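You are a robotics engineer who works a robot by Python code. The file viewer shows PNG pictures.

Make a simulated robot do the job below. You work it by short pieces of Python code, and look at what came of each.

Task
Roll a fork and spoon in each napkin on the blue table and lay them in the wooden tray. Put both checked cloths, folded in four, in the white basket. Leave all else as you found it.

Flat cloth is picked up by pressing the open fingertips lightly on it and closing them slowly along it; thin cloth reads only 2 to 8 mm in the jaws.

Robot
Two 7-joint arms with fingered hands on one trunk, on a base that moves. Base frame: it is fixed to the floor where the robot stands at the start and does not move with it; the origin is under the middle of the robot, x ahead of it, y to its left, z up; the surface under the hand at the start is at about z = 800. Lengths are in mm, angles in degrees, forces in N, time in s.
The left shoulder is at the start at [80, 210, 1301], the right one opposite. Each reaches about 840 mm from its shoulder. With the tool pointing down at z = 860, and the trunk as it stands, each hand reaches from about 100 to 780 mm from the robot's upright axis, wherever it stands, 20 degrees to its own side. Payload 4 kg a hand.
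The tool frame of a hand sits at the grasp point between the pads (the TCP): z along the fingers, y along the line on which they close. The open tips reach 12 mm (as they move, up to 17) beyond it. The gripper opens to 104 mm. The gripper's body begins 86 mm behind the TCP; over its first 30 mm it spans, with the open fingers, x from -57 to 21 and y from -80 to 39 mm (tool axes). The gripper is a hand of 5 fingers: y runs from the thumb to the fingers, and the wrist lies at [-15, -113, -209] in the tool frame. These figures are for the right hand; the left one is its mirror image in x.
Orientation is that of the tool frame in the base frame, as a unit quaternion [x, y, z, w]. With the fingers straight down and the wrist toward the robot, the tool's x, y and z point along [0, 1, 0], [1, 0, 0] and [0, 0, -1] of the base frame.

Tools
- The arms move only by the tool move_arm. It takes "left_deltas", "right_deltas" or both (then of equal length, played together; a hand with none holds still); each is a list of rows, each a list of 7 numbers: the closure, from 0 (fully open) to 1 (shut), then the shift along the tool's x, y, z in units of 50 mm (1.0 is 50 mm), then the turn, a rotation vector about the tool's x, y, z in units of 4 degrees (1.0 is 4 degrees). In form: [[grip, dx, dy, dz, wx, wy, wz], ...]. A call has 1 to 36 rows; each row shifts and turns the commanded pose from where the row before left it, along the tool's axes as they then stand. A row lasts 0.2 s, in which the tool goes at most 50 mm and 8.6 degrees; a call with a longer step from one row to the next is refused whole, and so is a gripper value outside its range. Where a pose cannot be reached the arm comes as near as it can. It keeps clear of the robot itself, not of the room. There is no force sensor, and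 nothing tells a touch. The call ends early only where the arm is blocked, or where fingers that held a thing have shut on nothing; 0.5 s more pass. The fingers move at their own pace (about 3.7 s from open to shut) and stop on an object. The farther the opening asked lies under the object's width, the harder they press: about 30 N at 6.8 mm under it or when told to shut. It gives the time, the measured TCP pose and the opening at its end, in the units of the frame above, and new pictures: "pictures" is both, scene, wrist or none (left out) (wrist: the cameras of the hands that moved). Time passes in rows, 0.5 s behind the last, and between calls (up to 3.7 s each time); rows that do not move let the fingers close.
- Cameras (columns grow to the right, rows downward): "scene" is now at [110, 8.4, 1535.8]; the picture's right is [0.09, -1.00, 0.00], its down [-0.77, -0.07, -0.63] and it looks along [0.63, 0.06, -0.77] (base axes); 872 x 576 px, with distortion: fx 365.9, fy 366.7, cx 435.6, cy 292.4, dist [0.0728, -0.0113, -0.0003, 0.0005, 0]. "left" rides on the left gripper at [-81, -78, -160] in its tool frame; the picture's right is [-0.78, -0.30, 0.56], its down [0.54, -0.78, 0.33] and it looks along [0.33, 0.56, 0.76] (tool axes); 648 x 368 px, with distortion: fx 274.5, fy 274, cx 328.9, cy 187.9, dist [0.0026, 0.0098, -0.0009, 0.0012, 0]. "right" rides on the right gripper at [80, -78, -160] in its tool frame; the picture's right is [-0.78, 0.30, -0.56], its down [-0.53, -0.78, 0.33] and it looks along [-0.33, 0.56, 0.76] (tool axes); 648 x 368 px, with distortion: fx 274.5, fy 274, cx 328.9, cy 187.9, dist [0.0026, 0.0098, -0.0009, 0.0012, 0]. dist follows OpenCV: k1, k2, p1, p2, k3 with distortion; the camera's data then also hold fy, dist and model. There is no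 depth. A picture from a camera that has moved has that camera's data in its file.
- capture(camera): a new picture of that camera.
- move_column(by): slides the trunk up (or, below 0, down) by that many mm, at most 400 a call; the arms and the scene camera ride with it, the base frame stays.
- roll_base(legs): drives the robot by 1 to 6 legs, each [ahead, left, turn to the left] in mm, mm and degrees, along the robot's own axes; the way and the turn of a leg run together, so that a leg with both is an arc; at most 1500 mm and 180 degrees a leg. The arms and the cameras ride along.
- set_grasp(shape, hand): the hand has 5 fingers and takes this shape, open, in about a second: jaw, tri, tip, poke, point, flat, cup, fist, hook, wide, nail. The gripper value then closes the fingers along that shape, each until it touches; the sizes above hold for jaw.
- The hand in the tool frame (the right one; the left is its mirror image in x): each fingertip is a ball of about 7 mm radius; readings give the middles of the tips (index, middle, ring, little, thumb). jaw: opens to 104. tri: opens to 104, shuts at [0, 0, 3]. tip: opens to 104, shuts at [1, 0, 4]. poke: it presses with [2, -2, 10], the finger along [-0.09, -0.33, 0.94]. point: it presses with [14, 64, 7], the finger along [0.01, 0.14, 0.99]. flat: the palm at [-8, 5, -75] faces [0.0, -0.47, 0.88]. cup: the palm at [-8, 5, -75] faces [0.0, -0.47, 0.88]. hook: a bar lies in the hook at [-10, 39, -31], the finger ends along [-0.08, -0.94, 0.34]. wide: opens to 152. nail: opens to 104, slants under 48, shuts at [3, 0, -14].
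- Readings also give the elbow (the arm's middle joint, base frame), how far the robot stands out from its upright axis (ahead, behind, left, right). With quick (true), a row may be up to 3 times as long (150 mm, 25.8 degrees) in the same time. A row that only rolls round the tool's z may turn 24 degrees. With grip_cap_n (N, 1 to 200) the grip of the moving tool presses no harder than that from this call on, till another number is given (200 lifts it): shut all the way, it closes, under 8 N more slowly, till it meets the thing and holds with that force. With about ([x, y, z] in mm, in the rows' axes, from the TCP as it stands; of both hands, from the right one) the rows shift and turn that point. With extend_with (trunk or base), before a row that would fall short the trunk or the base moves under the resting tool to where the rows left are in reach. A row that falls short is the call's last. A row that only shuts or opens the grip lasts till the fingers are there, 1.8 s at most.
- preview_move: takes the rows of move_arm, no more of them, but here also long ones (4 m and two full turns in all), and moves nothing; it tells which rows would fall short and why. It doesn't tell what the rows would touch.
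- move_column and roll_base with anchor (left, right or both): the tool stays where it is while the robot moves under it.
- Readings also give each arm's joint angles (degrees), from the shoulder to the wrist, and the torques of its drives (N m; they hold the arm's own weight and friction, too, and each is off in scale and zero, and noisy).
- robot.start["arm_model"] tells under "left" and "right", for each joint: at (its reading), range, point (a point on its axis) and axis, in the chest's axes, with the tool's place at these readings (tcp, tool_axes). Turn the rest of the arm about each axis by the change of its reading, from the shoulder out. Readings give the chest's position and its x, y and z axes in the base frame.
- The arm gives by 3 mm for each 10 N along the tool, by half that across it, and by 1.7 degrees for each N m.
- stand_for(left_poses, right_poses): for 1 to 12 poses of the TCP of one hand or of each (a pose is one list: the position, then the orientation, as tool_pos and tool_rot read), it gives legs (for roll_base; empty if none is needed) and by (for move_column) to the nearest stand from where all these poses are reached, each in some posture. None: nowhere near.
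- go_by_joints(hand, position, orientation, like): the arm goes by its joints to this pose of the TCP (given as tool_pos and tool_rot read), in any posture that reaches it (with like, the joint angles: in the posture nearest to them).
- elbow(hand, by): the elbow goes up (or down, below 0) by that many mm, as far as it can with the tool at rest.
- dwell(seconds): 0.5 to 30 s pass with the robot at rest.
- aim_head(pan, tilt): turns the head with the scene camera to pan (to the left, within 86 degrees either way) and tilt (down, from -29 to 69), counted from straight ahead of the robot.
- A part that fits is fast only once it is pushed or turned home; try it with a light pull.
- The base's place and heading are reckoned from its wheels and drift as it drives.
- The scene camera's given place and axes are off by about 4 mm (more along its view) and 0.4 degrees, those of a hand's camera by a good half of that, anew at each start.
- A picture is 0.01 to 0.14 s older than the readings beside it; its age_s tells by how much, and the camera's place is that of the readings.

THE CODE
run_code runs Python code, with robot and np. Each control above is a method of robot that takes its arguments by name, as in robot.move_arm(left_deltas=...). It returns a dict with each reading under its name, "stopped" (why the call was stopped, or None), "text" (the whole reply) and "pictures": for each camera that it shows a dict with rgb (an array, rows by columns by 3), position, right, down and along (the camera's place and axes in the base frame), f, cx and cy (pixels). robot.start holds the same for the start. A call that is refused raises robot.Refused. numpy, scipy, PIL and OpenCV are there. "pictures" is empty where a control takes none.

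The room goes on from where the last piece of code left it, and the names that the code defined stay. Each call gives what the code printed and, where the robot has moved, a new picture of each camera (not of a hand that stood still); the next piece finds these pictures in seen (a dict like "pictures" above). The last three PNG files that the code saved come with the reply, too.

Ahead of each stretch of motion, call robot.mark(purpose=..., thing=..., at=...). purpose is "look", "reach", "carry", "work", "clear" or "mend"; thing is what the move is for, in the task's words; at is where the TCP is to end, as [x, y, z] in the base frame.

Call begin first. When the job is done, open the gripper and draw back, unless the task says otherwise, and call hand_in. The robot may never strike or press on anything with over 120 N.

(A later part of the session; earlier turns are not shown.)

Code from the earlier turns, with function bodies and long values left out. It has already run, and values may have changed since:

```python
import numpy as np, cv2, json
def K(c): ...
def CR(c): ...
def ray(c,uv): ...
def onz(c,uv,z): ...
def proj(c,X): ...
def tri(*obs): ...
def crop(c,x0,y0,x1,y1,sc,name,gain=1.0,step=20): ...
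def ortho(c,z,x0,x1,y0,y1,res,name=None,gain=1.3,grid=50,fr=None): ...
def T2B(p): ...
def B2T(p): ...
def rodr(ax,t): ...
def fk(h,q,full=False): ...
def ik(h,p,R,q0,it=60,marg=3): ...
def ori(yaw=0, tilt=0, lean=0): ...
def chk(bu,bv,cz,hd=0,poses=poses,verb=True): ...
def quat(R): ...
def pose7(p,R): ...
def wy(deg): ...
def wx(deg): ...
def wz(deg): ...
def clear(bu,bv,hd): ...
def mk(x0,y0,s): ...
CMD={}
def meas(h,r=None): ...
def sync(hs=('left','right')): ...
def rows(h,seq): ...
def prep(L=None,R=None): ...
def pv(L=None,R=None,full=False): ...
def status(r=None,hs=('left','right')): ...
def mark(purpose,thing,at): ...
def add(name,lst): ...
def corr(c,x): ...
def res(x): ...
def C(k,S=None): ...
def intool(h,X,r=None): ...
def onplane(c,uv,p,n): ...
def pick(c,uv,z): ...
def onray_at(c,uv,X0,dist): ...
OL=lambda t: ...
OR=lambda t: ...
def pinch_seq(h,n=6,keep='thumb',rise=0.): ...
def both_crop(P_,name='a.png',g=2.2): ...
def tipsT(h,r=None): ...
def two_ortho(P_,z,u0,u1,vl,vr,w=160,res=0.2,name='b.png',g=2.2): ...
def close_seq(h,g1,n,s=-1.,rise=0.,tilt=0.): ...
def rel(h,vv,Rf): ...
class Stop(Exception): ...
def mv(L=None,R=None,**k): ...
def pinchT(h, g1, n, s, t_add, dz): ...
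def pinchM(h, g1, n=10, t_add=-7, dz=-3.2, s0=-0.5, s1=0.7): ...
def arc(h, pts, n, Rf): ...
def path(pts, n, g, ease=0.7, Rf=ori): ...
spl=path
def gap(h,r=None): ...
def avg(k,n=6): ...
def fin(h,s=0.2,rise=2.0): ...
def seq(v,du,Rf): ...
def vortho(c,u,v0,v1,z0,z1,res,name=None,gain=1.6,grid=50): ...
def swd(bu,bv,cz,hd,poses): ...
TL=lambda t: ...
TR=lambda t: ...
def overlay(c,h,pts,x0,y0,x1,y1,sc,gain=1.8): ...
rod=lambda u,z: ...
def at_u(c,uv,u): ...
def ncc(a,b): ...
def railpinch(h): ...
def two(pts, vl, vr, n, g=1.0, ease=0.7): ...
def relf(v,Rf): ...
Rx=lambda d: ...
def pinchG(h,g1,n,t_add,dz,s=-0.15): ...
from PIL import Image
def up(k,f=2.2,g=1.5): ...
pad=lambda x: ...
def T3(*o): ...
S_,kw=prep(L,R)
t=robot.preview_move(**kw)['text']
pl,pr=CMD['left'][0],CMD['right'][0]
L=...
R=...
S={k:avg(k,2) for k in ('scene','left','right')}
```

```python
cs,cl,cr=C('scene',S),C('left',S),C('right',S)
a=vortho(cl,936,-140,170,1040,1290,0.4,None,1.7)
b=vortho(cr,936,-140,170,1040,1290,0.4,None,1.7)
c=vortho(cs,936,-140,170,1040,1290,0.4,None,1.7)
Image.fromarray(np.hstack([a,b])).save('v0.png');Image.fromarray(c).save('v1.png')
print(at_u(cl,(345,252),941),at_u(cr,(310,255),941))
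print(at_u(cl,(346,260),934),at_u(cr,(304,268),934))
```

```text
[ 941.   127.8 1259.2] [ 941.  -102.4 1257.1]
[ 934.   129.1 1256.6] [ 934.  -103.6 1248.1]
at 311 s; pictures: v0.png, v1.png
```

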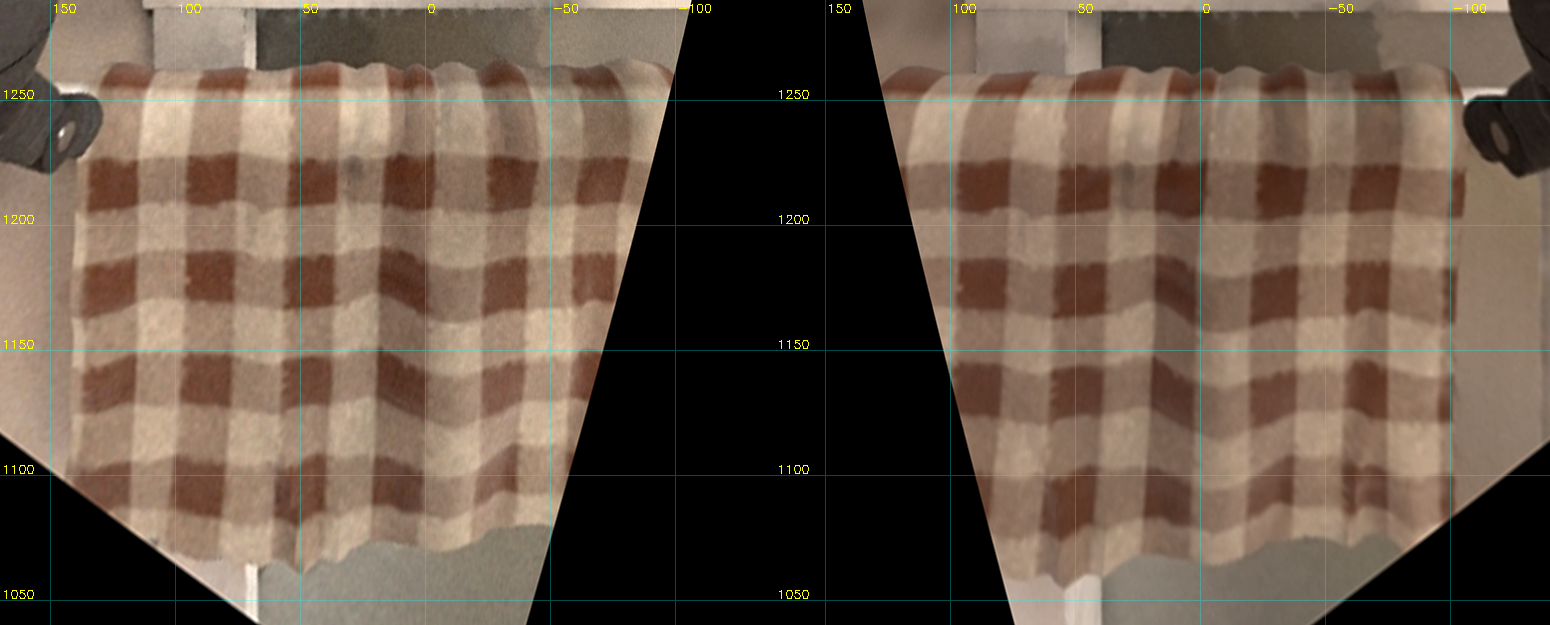

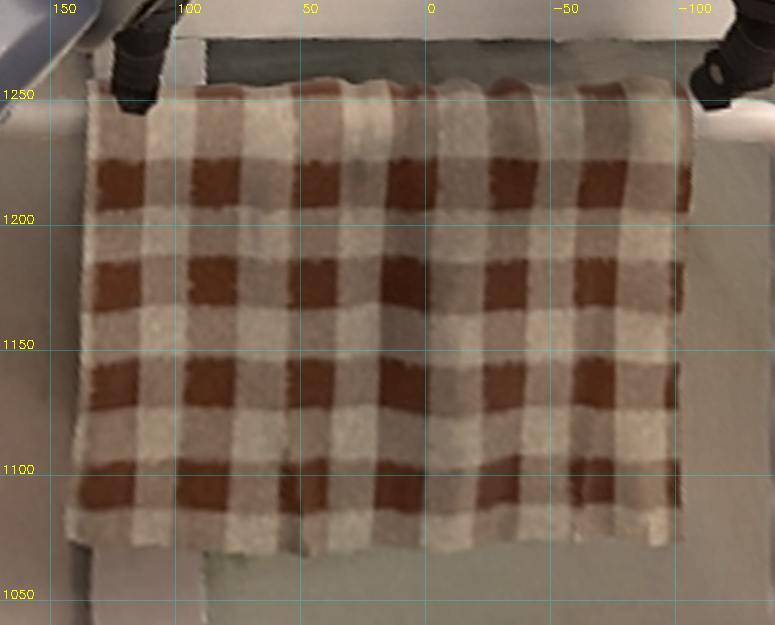

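```python
mark('reach','brown checked cloth',[942.7,14,1241])
L=[(2,np.array([926,114.5,1269.]),TL(-35),0.6),(4,np.array([942.7,114,1241.]),TL(-35),0.6)]
R=[(2,np.array([926,-87,1269.]),TR(-35),0.6),(4,np.array([942.7,-86,1241.]),TR(-35),0.6)]
mv(L,R,grip_cap_n=10)
S={k:avg(k,2) for k in ('scene','left','right')}
both_crop(S,'b0.png',1.5)
print(tipsT('left'),tipsT('right'))
```

```text
NOTE ["left joints allow a turn about the tool's z of: [60.0, -40.0]", "right joints allow a turn about the tool's z of: [130.0, -10.0]"]
t 313.1 stopped None chest [ 196.9  147.2 1249.5]
left pos [ 941.7  113.6 1240.9] err [-1.  -0.4 -0.1] rot err [-0.  -0.2  0.1] open 40.2 g 0.6
   q [-15.  88. -54.  44.  14. -55.  45.] tau [ 0.3 15.4  1.3  3.9 -0.7  0.8 -0.1] elb [ 540.  351. 1226.]
   tips [[-6.8, 27.3, 4.0], [11.1, 27.8, 4.4], [26.7, 28.8, -0.1], [42.0, 30.9, -12.2], [-0.4, -28.2, 3.1]] low z [1246.4 1246.3 1250.6 1261.7 1215.1]
right pos [ 942.7  -86.7 1240.4] err [ 0.  -0.7 -0.6] rot err [ 0.   0.1 -0.1] open 39.7 g 0.6
   q [ 56.  95. -76.  78.  54. -42.  39.] tau [ 0.4 12.5  6.3  0.5 -0.4  0.9  0.1] elb [ 487. -283. 1271.]
   tips [[6.2, 28.8, 3.9], [-11.2, 27.0, 3.1], [-27.9, 28.0, 0.5], [-42.4, 29.8, -12.4], [-1.8, -27.7, 2.3]] low z [1246.7 1246.3 1249.  1260.6 1215.7]
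[[ 965.7  104.8 1253.4]
 [ 967.8  122.6 1253.3]
 [ 967.4  138.2 1257.6]
 [ 963.4  153.9 1268.7]
 [ 920.5  115.  1222.1]] [[ 967.9  -78.3 1253.7]
 [ 967.5  -95.8 1253.3]
 [ 968.3 -112.5 1256. ]
 [ 963.7 -127.4 1267.6]
 [ 921.5  -90.3 1222.7]]
at 313 s; pictures: scene, right, left, b0.png
```

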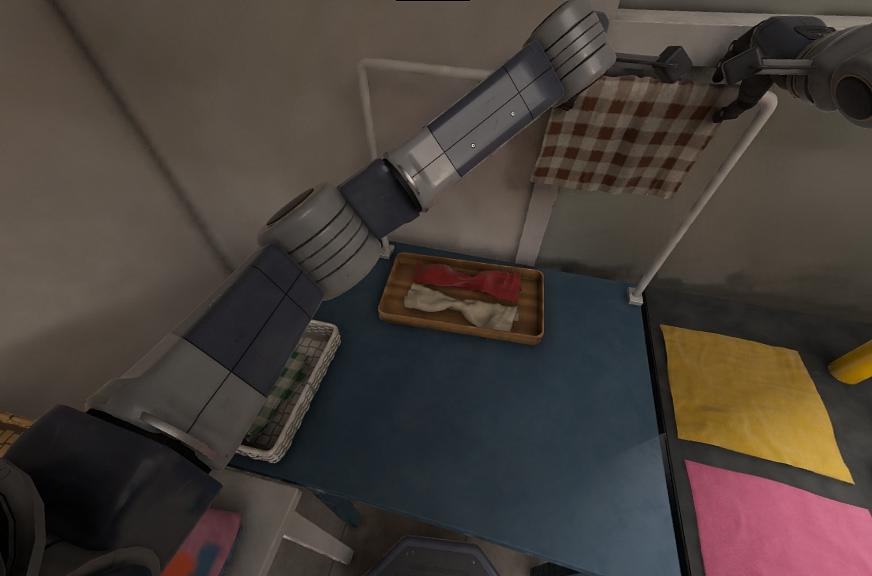

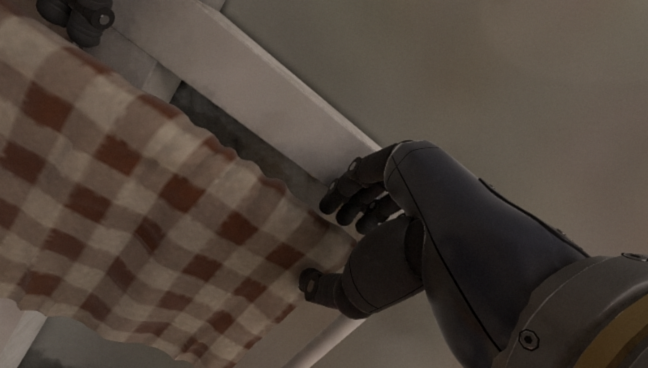

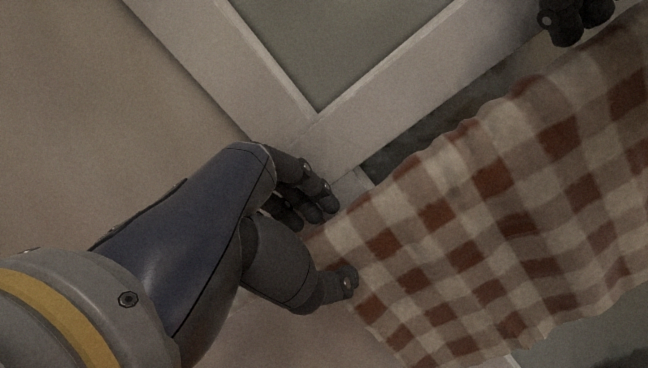

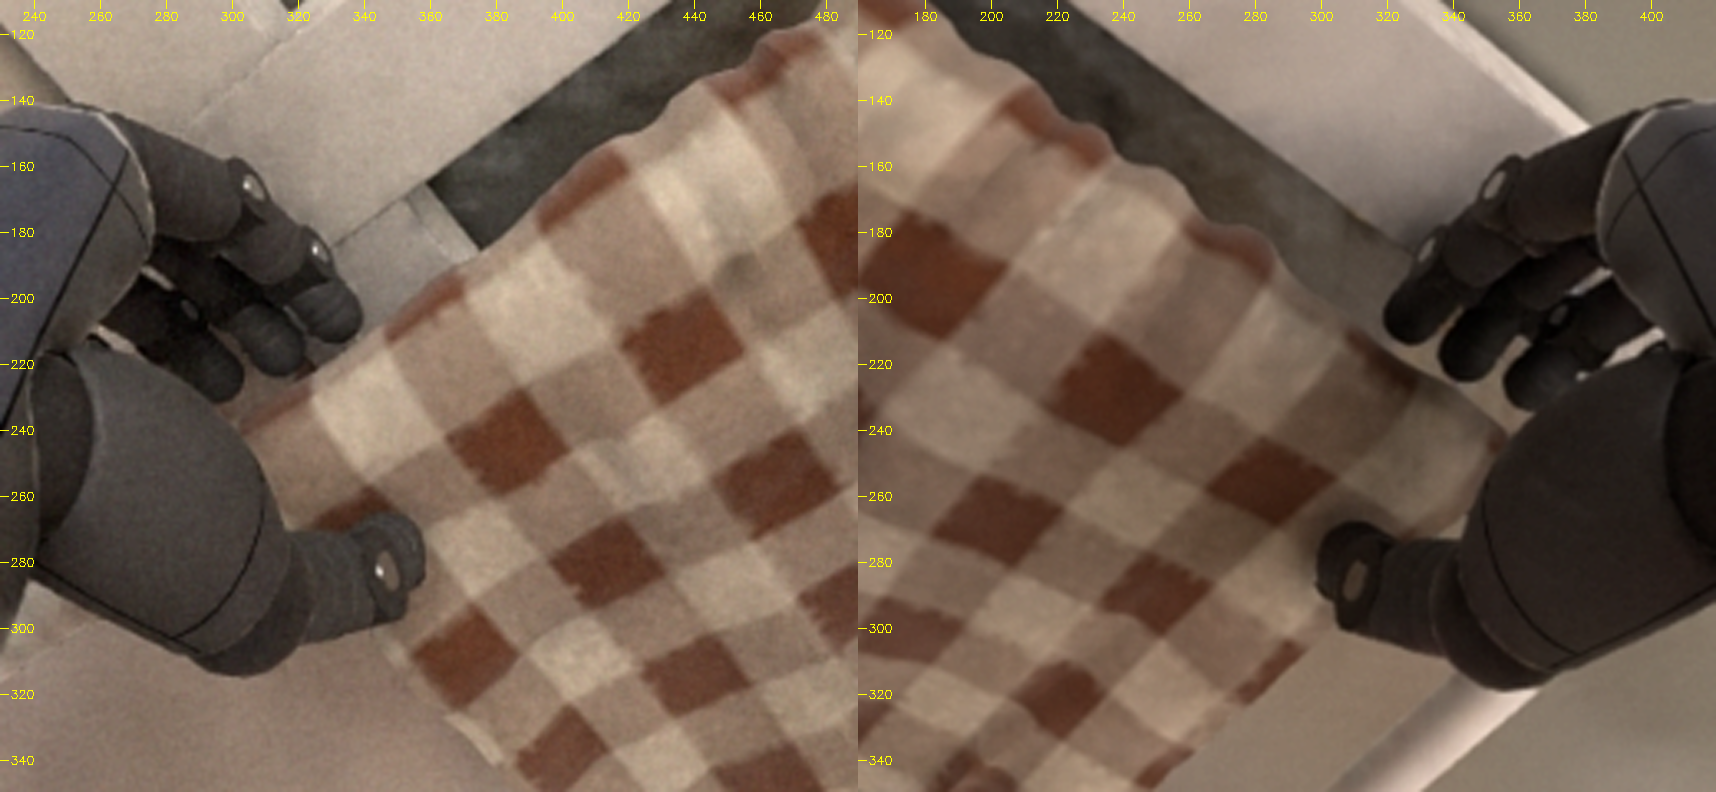

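```python
mark('work','brown checked cloth',[929.5,14,1260])
mv(railpinch('left'),railpinch('right'),grip_cap_n=10)
print(gap('left'),gap('right'))
S={k:avg(k,2) for k in ('scene','left','right')}
both_crop(S,'b0.png',1.5)
```

```text
NOTE ["left joints allow a turn about the tool's z of: [70.0, -50.0]", "right joints allow a turn about the tool's z of: [130.0, -100.0]"]
t 319.0 stopped None chest [ 197.   147.2 1249.5]
left pos [ 929.   114.7 1259.6] err [-0.5 -0.4 -0.2] rot err [-0.  -0.2  0.1] open 5.9 g 1
   q [-14.  89. -53.  48.  15. -59.  45.] tau [-0.5 15.8  1.4  3.4 -0.8  0.9 -0. ] elb [ 541.  355. 1231.]
   tips [[-6.4, 10.3, 3.7], [10.8, 10.0, 3.2], [26.4, 11.6, -1.5], [42.6, 8.0, -12.3], [-1.3, -4.1, 0.5]] low z [1255.5 1255.7 1260.5 1267.3 1249.8]
right pos [ 930.2  -87.9 1259.6] err [ 0.7 -0.7 -0.2] rot err [ 0.   0.1 -0.1] open 5.7 g 1
   q [ 58.  97. -74.  80.  56. -44.  38.] tau [ 0.6 11.8  6.1  0.6 -0.4  0.9  0.1] elb [ 481. -288. 1280.]
   tips [[6.3, 9.2, 4.0], [-11.6, 11.1, 3.6], [-27.1, 10.0, -0.1], [-41.7, 8.4, -12.9], [0.9, -5.1, 1.1]] low z [1254.6 1256.  1258.4 1268.  1248.8]
[15.6 18.8] [15.6 20.6]
at 319 s; pictures: scene, right, left, b0.png
```

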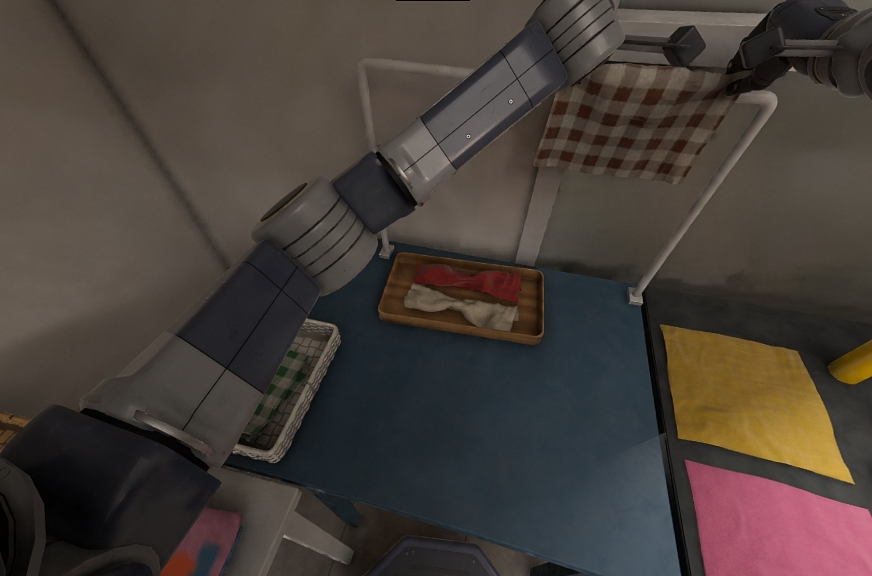

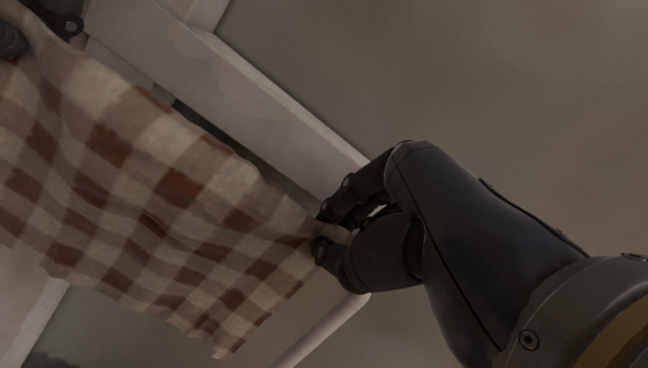

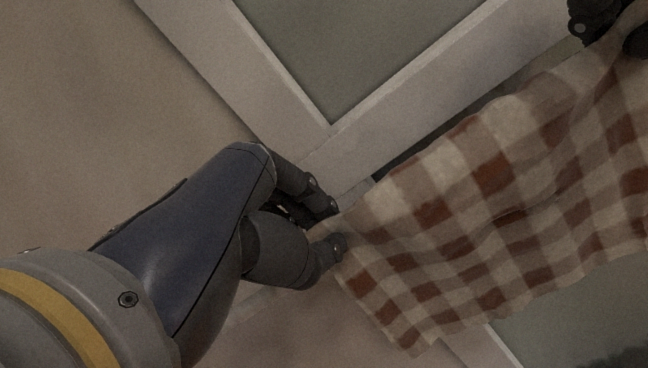

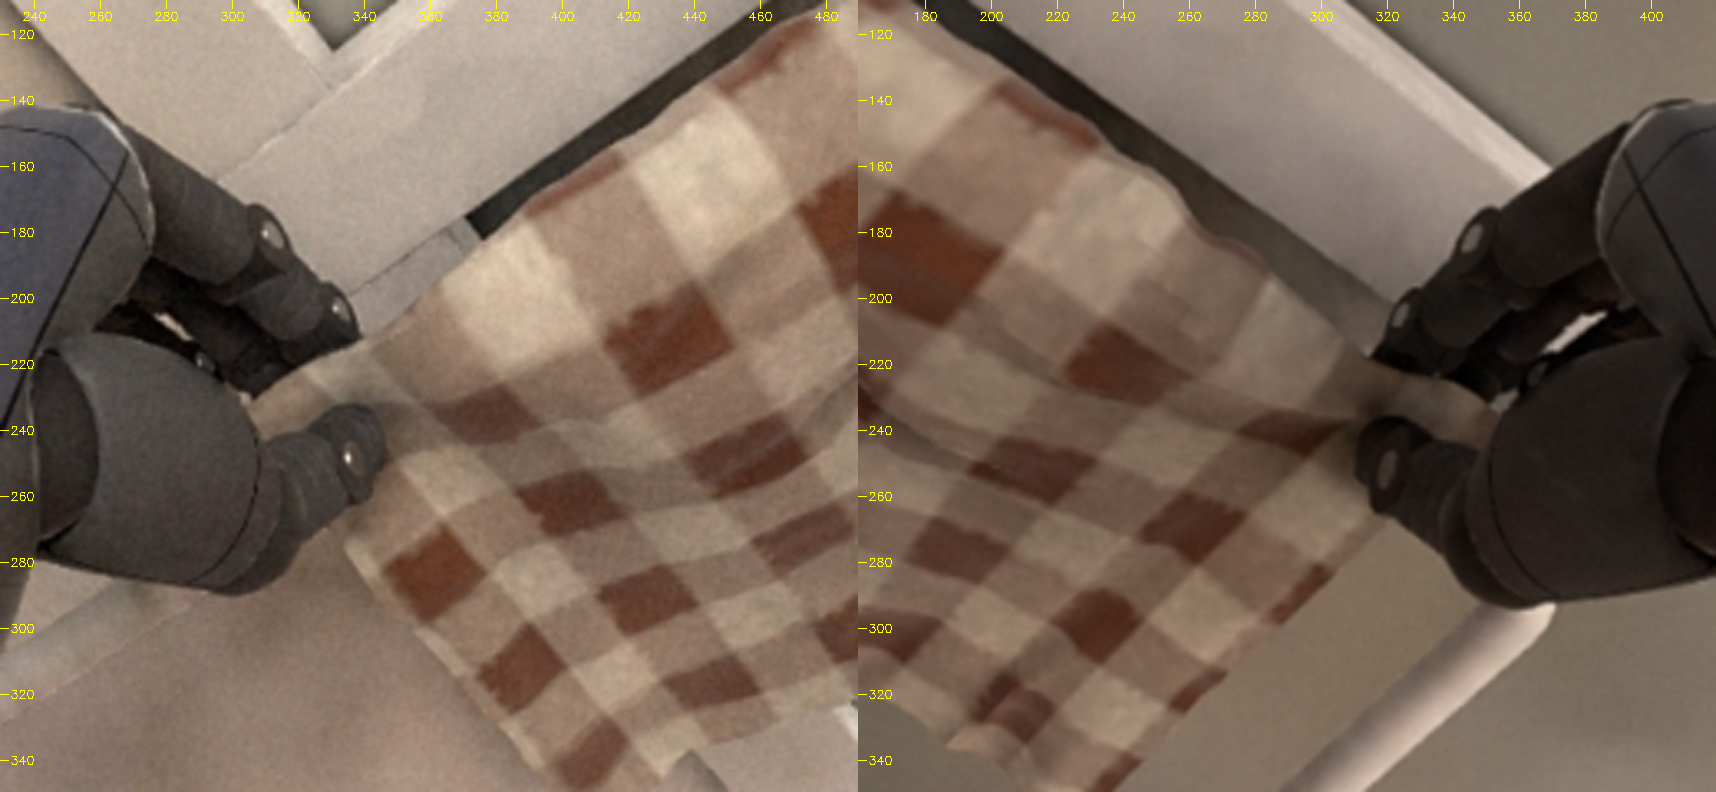

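```python
def plan(vc,half=104.5):
    p0=CMD['left'][0];vl0=p0[1];vr0=CMD['right'][0][1];c0=(vl0+vr0)/2
    pts=[(p0[0],p0[2],-35),(880,1315,-35),(805,1340,-33),(735,1290,-28),(708,1150,-20),(705,995,-15)]
    cs_=[c0,c0,c0+5,c0+0.2*(vc-c0),c0+0.7*(vc-c0),vc];hs=[(vl0-vr0)/2,half-1,half,half,half,half]
    L,R=two(pts,[c+h for c,h in zip(cs_,hs)],[c-h for c,h in zip(cs_,hs)],24)
    pts2=[(705,995,-15),(694,961,-17),(654,925,-22),(600,878,-28),(550,841,-33),(518,827,-35)]
    L2,R2=two(pts2,[vc+half]*6,[vc-half]*6,12)
    return L,R,L2,R2
for vc in (230,265,295):
    L,R,L2,R2=plan(vc);print('---',vc);pv(L+L2,R+R2)
```

```text
--- 230
left_deltas 36 max step 35.9 2.6
right_deltas 36 max step 36.0 2.6
every row is in reach
left fingertips at the last pose, as now bent (base frame): [[594.0, 182.0, 829.0], [599.0, 198.0, 830.0], [604.0, 214.0, 834.0], [599.0, 232.0, 841.0], [583.0, 191.0, 824.0]]
right fingertips at the last pose, as now bent (base frame): [[544.0, -7.0, 828.0], [543.0, -24.0, 829.0], [537.0, -39.0, 832.0], [526.0, -53.0, 842.0], [530.0, -10.0, 823.0]]
--- 265
left_deltas 36 max step 36.5 2.6
right_deltas 36 max step 36.7 2.6
every row is in reach
left fingertips at the last pose, as now bent (base frame): [[603.0, 216.0, 829.0], [608.0, 232.0, 830.0], [613.0, 247.0, 834.0], [608.0, 266.0, 841.0], [592.0, 225.0, 824.0]]
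right fingertips at the last pose, as now bent (base frame): [[553.0, 27.0, 828.0], [552.0, 10.0, 829.0], [546.0, -5.0, 832.0], [534.0, -19.0, 841.0], [539.0, 24.0, 823.0]]
--- 295
left_deltas 36 max step 37.1 2.6
right_deltas 36 max step 37.3 2.6
every row is in reach
left fingertips at the last pose, as now bent (base frame): [[610.0, 245.0, 829.0], [615.0, 261.0, 830.0], [620.0, 276.0, 834.0], [616.0, 295.0, 840.0], [600.0, 254.0, 823.0]]
right fingertips at the last pose, as now bent (base frame): [[561.0, 56.0, 828.0], [559.0, 39.0, 829.0], [554.0, 24.0, 832.0], [542.0, 10.0, 841.0], [547.0, 53.0, 823.0]]
at 319 s; pictures: scene
```

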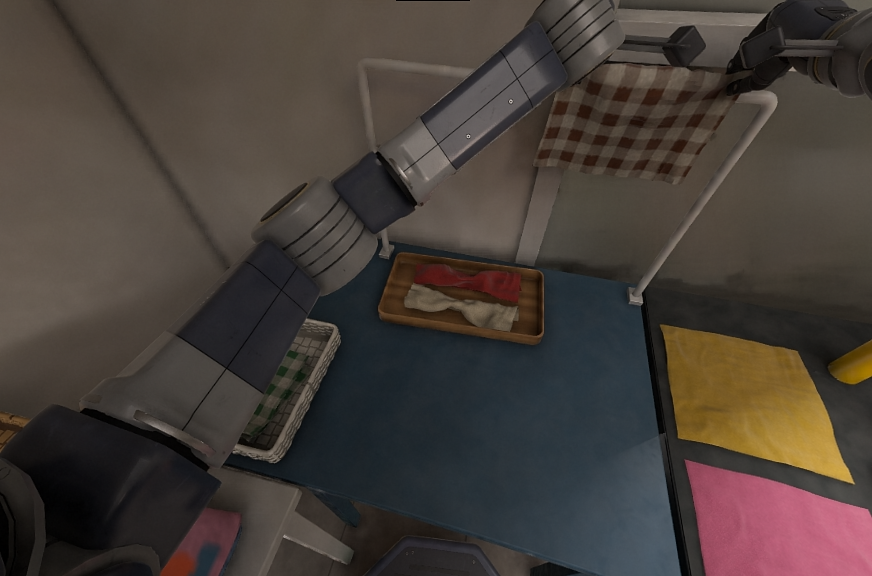

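```python
VC=270
L,R,_,_=plan(VC)
mark('carry','brown checked cloth',[705,VC,995])
mv(L,R,grip_cap_n=13)
print(gap('left'),gap('right'))
S={k:avg(k,2) for k in ('scene','left','right')}
cs,cl,cr=C('scene',S),C('left',S),C('right',S)
Image.fromarray(np.vstack([up('left',2,1.6),up('right',2,1.6)])).save('l0.png')
vortho(cs,706,120,420,790,1040,0.35,'v1.png',2.0);
```

```text
NOTE ["left joints allow a turn about the tool's z of: [200.0, -80.0]", "right joints allow a turn about the tool's z of: [90.0, -60.0]"]
t 325.4 stopped None chest [ 195.7  149.  1249.2]
left pos [705.  374.6 995.2] err [-0.   0.1  0.2] rot err [0.  0.1 0.1] open 5.1 g 1.0
   q [ 50.  38. -68. 110.  22. -70.  20.] tau [-0.2  8.   1.6  4.5 -0.5  1.  -0.1] elb [ 320.  530. 1009.]
   tips [[-6.4, 10.3, 3.7], [11.7, 8.9, 2.1], [26.4, 11.6, -1.5], [43.0, 6.3, -11.9], [-1.3, -4.1, 0.5]] low z [ 987.3  988.5  992.7 1001.3  986.7]
right pos [705.8 164.9 995.4] err [ 0.8 -0.6  0.4] rot err [ 0.  -0.3 -0. ] open 3.2 g 1.0
   q [  27.   78. -100.  110.   23.  -85.   93.] tau [ 0.7  9.6  5.2  2.  -0.9 -0.3  0. ] elb [ 575. -163. 1193.]
   tips [[6.8, 9.6, 3.7], [-10.9, 7.3, 1.9], [-27.0, 2.3, 0.3], [-42.7, 6.3, -13.1], [1.2, -4.6, 1.5]] low z [ 987.4  988.5  988.7 1002.7  985.7]
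[15.6 18.5] [15.4 17. ]
at 326 s; pictures: scene, right, left, l0.png, v1.png
```

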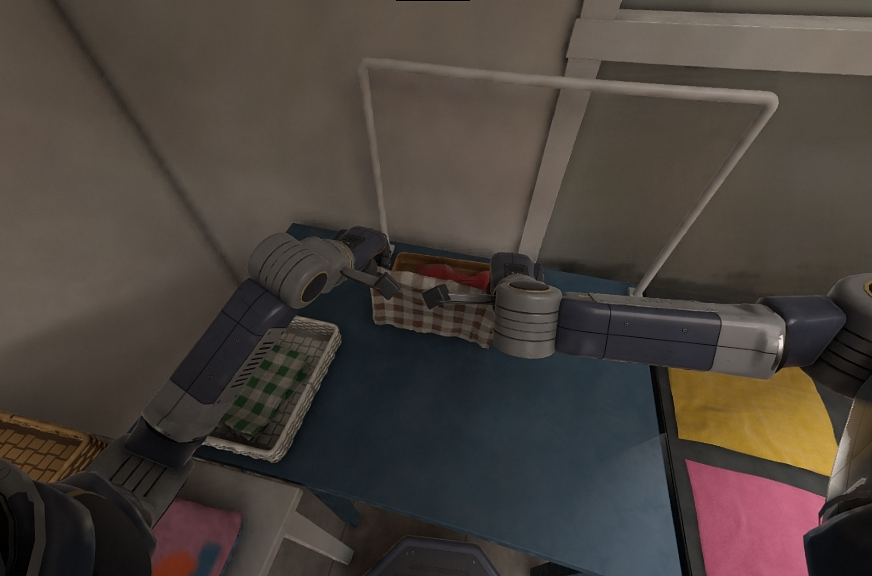

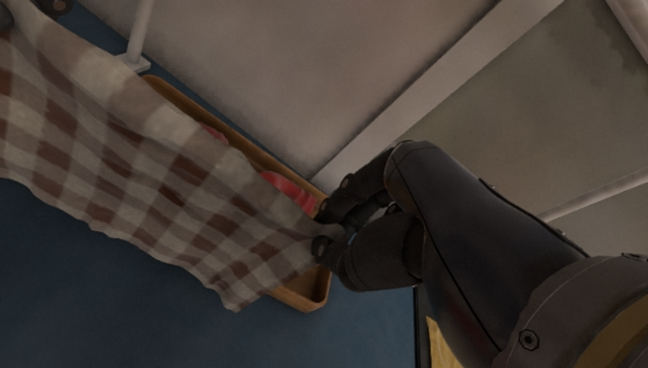

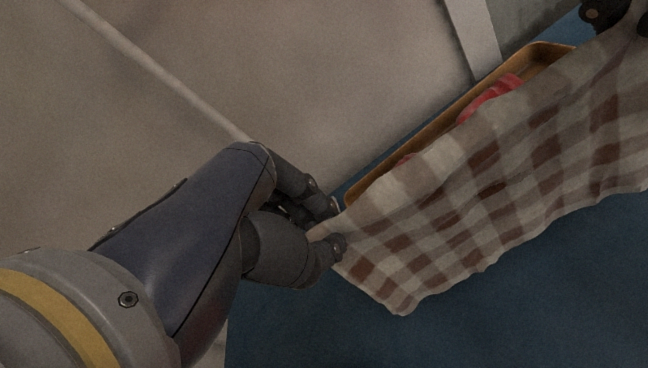

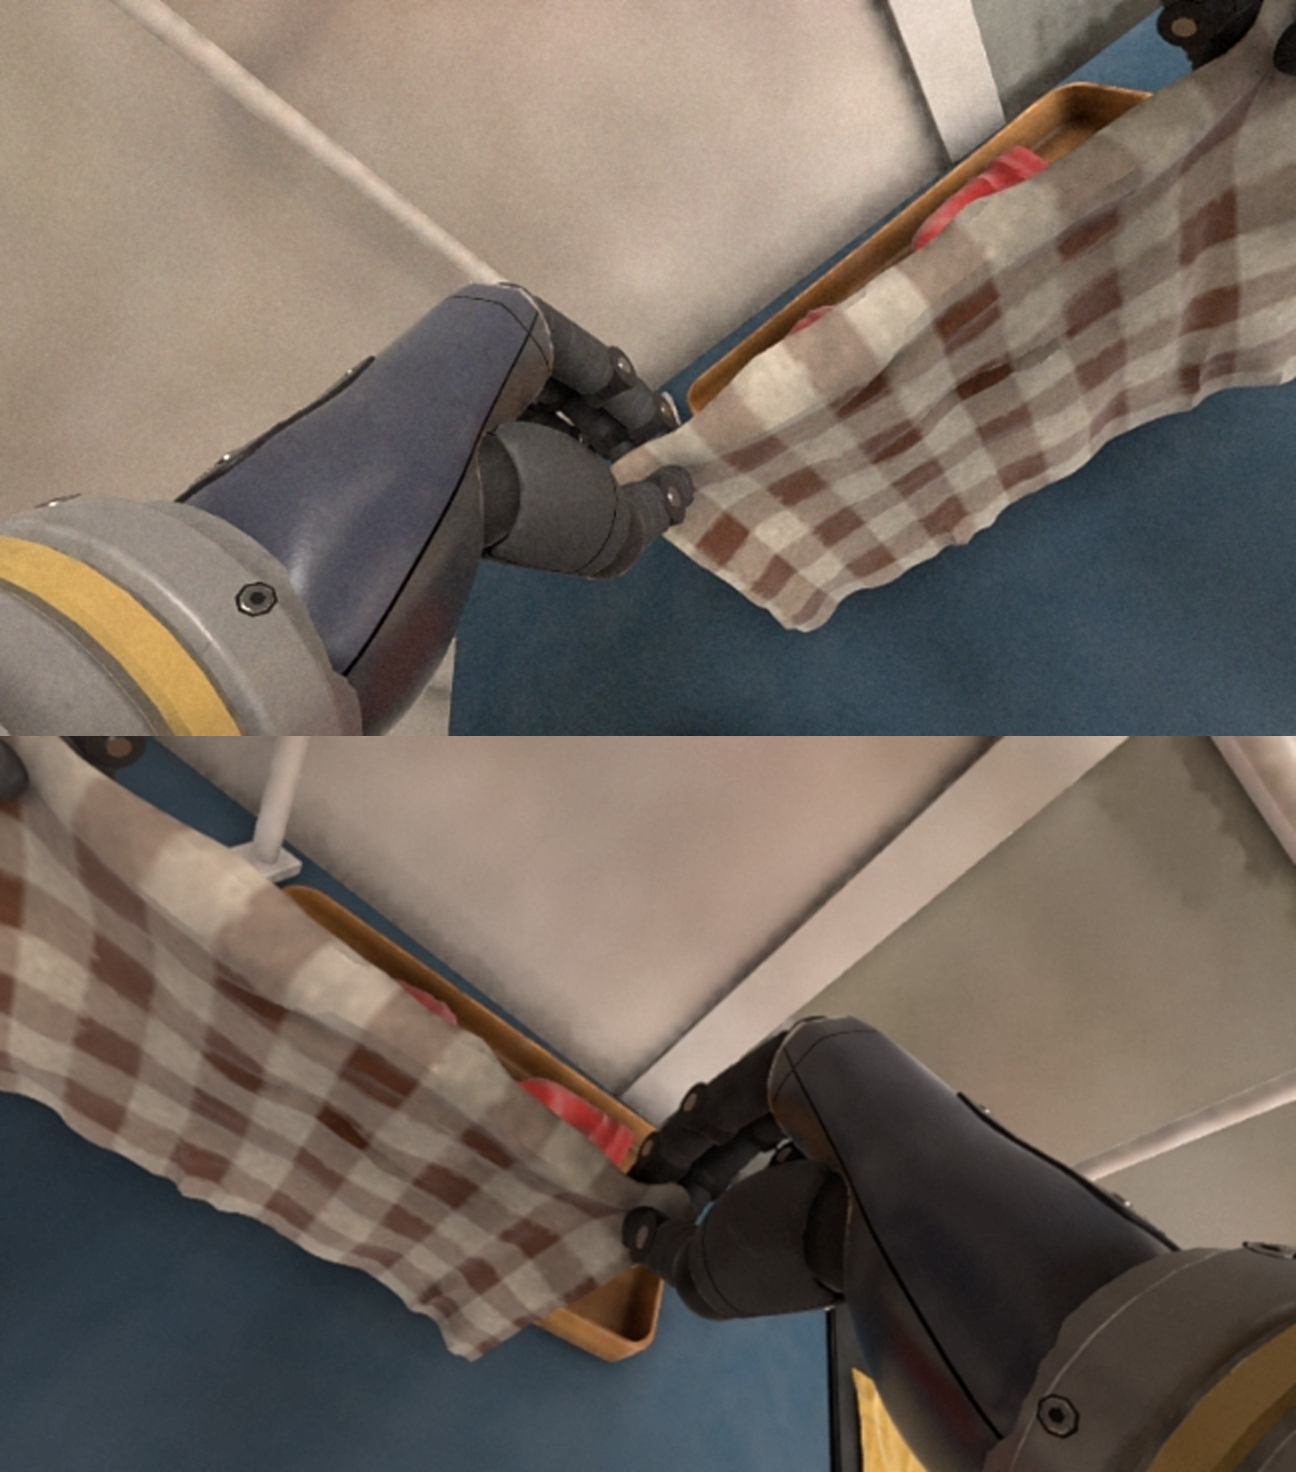

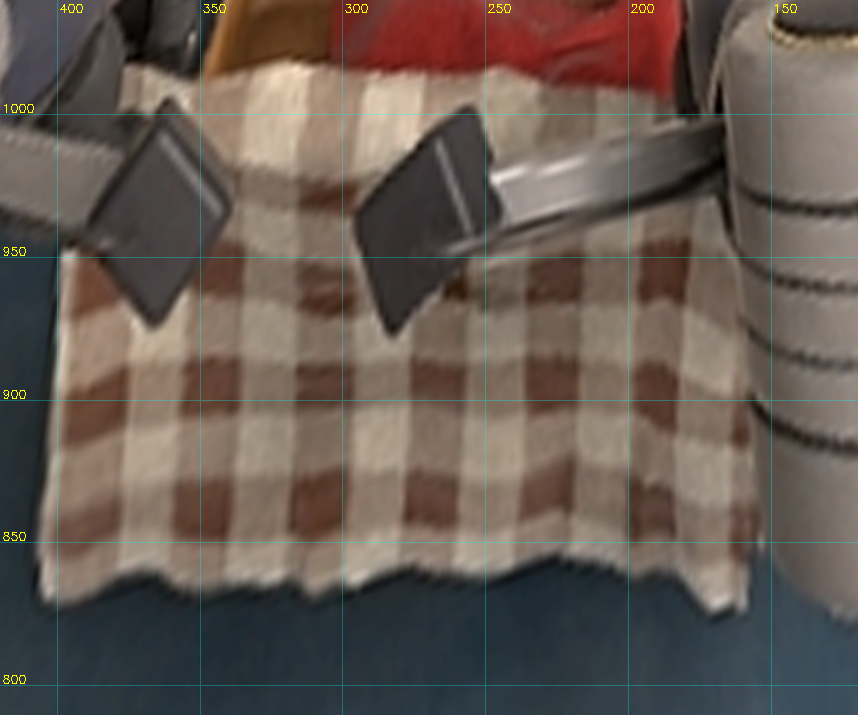

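```python
S['scene']=avg('scene',6);cs=C('scene',S)
ortho(cs,815,400,680,460,700,0.3,'o0.png',2.2,50,T2B);
```

```text
at 326 s; pictures: o0.png
```

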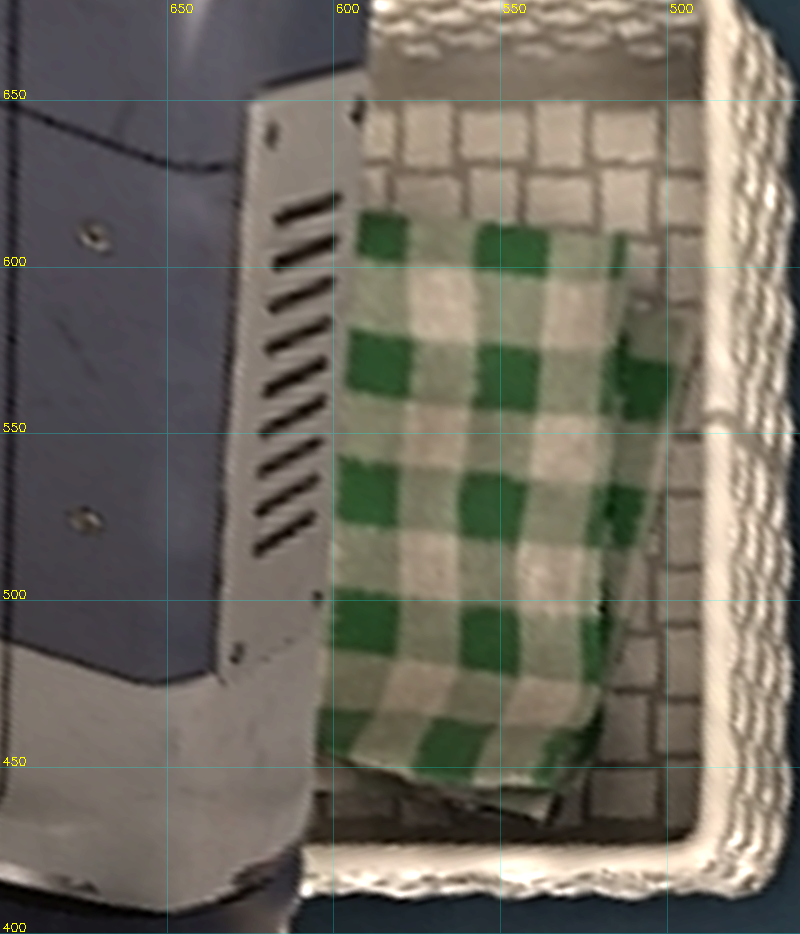

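```python
half=104.5
pts2=[(705,995,-15),(694,961,-15),(654,925,-16),(600,878,-17),(550,841,-18),(518,826,-18)]
L2,R2=two(pts2,[VC+half]*6,[VC-half]*6,14)
mark('work','brown checked cloth',[518,VC,826])
mv(L2,R2,grip_cap_n=13)
print(gap('left'),gap('right'))
S={k:avg(k,2) for k in ('scene','left','right')}
cs,cl,cr=C('scene',S),C('left',S),C('right',S)
a=ortho(cl,806,470,720,120,420,0.4,None,1.6,50,T2B);b=ortho(cr,806,470,720,120,420,0.4,None,1.6,50,T2B)
Image.fromarray(np.hstack([a,b])).save('o0.png')
```

```text
NOTE ["left joints allow a turn about the tool's z of: [110.0, 0.0]", "right joints allow a turn about the tool's z of: [50.0, -110.0]"]
t 330.0 stopped None chest [ 194.   148.7 1250.3]
left pos [517.8 375.  825.5] err [-0.2  0.5 -0.5] rot err [-0.1  0.1  0.2] open 5.1 g 1.0
   q [ 19. -35.  -4. 116.  38. -37. -52.] tau [ 0.7 -0.1 -0.8  6.8  0.3  0.9 -0.1] elb [  72.  283. 1017.]
   tips [[-6.4, 10.3, 3.7], [11.7, 8.9, 2.1], [26.4, 11.6, -1.5], [43.0, 6.3, -11.9], [-1.3, -4.1, 0.5]] low z [818.2 819.2 823.4 831.7 816.8]
right pos [519.  165.3 825.6] err [ 1.  -0.2 -0.4] rot err [0.2 0.2 0.1] open 3.2 g 1.0
   q [  17.   48. -134.  108.  -13. -104.  122.] tau [ 0.3  5.3  3.1  4.3 -0.5 -1.  -0.1] elb [ 529.  -96. 1059.]
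   tips [[6.8, 9.6, 3.7], [-10.9, 7.3, 1.9], [-27.0, 2.3, 0.3], [-42.7, 6.3, -13.1], [1.2, -4.6, 1.5]] low z [818.  819.  818.9 832.9 815.8]
[15.6 18.5] [15.4 17. ]
at 330 s; pictures: scene, right, left, o0.png
```

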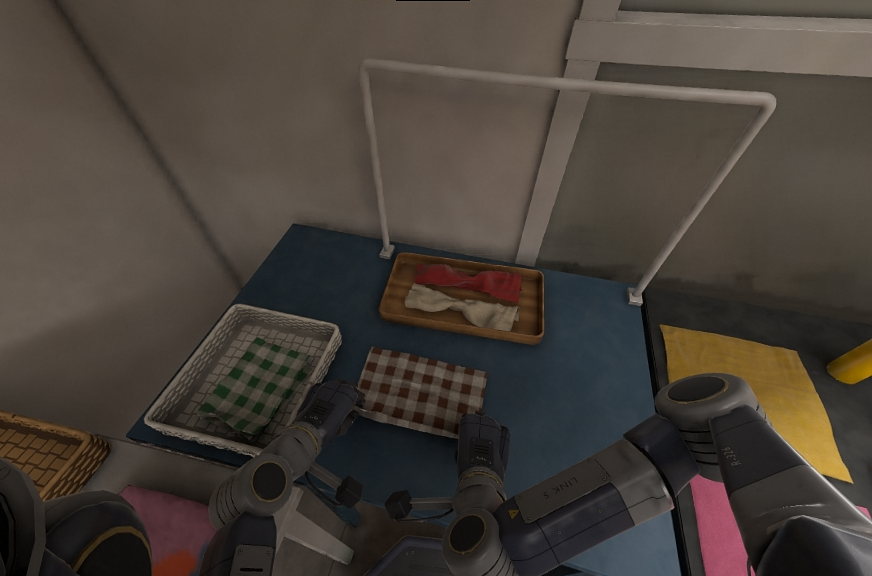

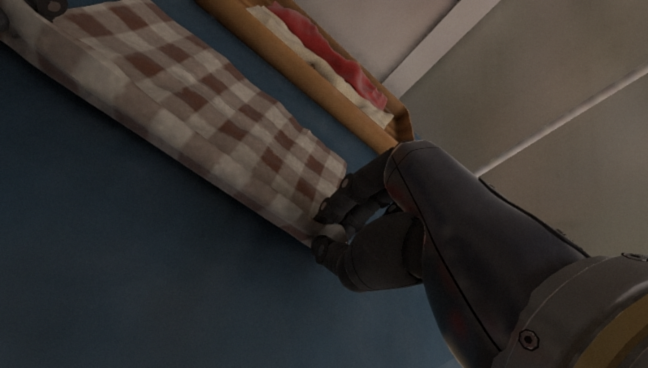

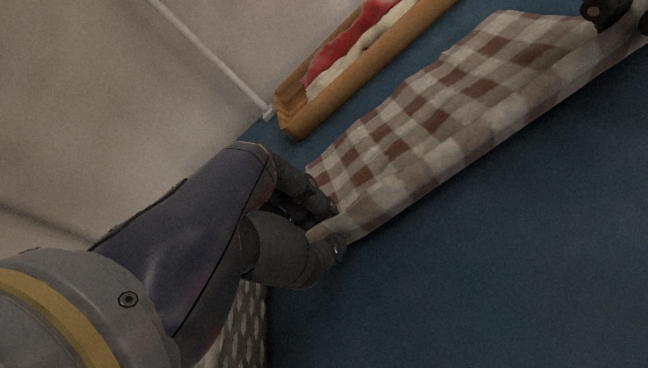

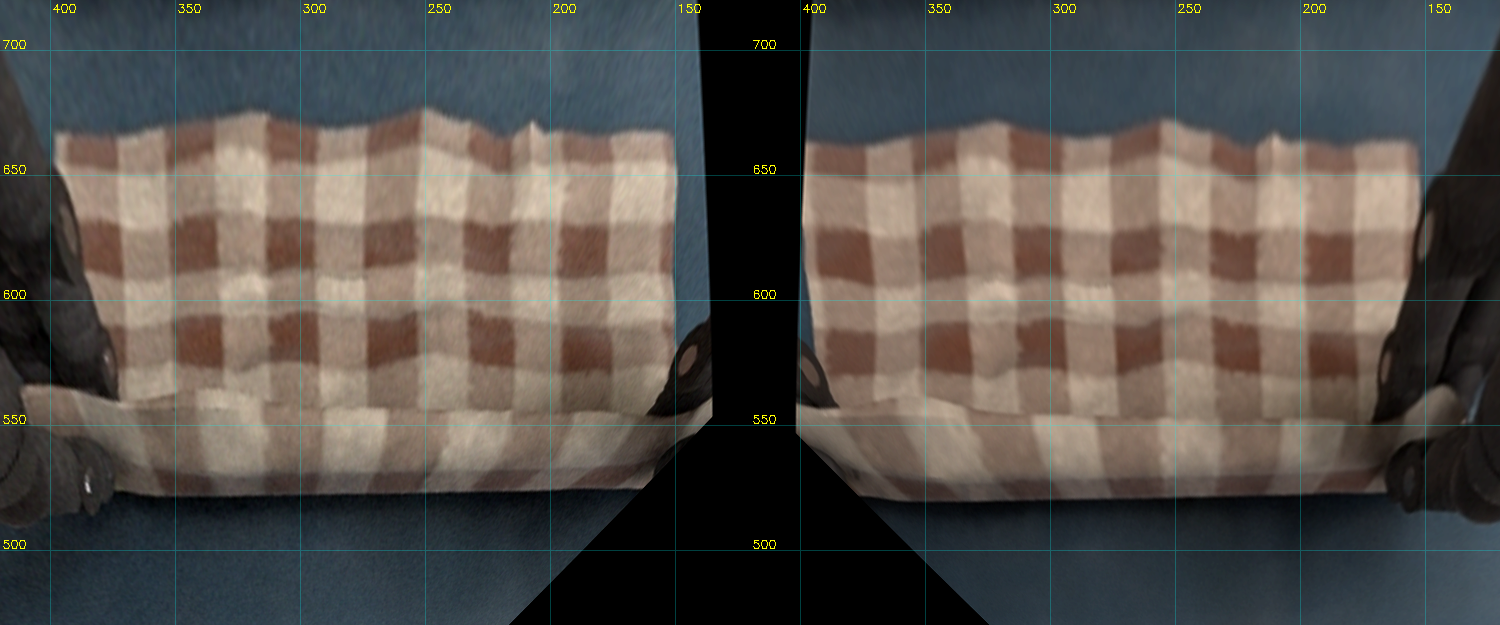

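```python
S['scene']=avg('scene',6);cs=C('scene',S);G0=S['scene']
ortho(cs,815,400,680,460,700,0.3,'o1.png',2.2,50,T2B);
def relf2(v,Rf): return [(3,np.array([513,v,825.]),Rf(-12),0.72),(4,np.array([481,v,820.]),Rf(-5),0.7),(3,np.array([481,v,868.]),Rf(-4),0.6)]
mark('clear','brown checked cloth',[481,VC,868])
mv(relf2(VC+half,TL),relf2(VC-half,TR))
S={k:avg(k,3) for k in ('scene','left','right')}
cs,cl,cr=C('scene',S),C('left',S),C('right',S)
a=ortho(cl,806,470,720,120,420,0.5,None,1.6,50,T2B);b=ortho(cr,806,470,720,120,420,0.5,None,1.6,50,T2B);c=ortho(cs,806,470,720,120,420,0.5,None,2,50,T2B)
Image.fromarray(np.hstack([a,b,c])).save('o0.png')
```

```text
NOTE ["left joints allow a turn about the tool's z of: [70.0, 0.0]", "right joints allow a turn about the tool's z of: [10.0, -360.0]"]
t 333.0 stopped None chest [ 194.   148.7 1250.3]
left pos [480.6 375.  867.9] err [-0.4  0.5 -0.1] rot err [-0.1 -0.3  0.3] open 41.3 g 0.6
   q [ 23. -33.  -9. 130.  17. -62. -34.] tau [-0.6  0.1 -1.2  6.6  0.5  0.8 -0.1] elb [  84.  277. 1011.]
   tips [[-6.2, 27.5, 3.7], [11.0, 27.8, 3.9], [27.8, 28.3, 0.2], [43.5, 31.2, -11.9], [-0.3, -29.9, 3.0]] low z [859.3 859.1 862.8 875.  855.7]
right pos [481.7 165.2 867.3] err [ 0.7 -0.3 -0.7] rot err [ 0.1 -0.4  0.1] open 39.7 g 0.6
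   q [  19.   48. -123.  120.    1. -107.  112.] tau [ 0.5  5.5  3.2  4.5 -0.6 -0.3  0. ] elb [ 526. -107. 1059.]
   tips [[5.9, 27.4, 4.3], [-11.4, 27.9, 4.9], [-27.7, 29.0, -0.2], [-42.5, 29.7, -11.9], [0.3, -28.1, 3.1]] low z [858.1 857.5 862.7 874.4 855.1]
at 333 s; pictures: scene, right, left, o1.png, o0.png
```

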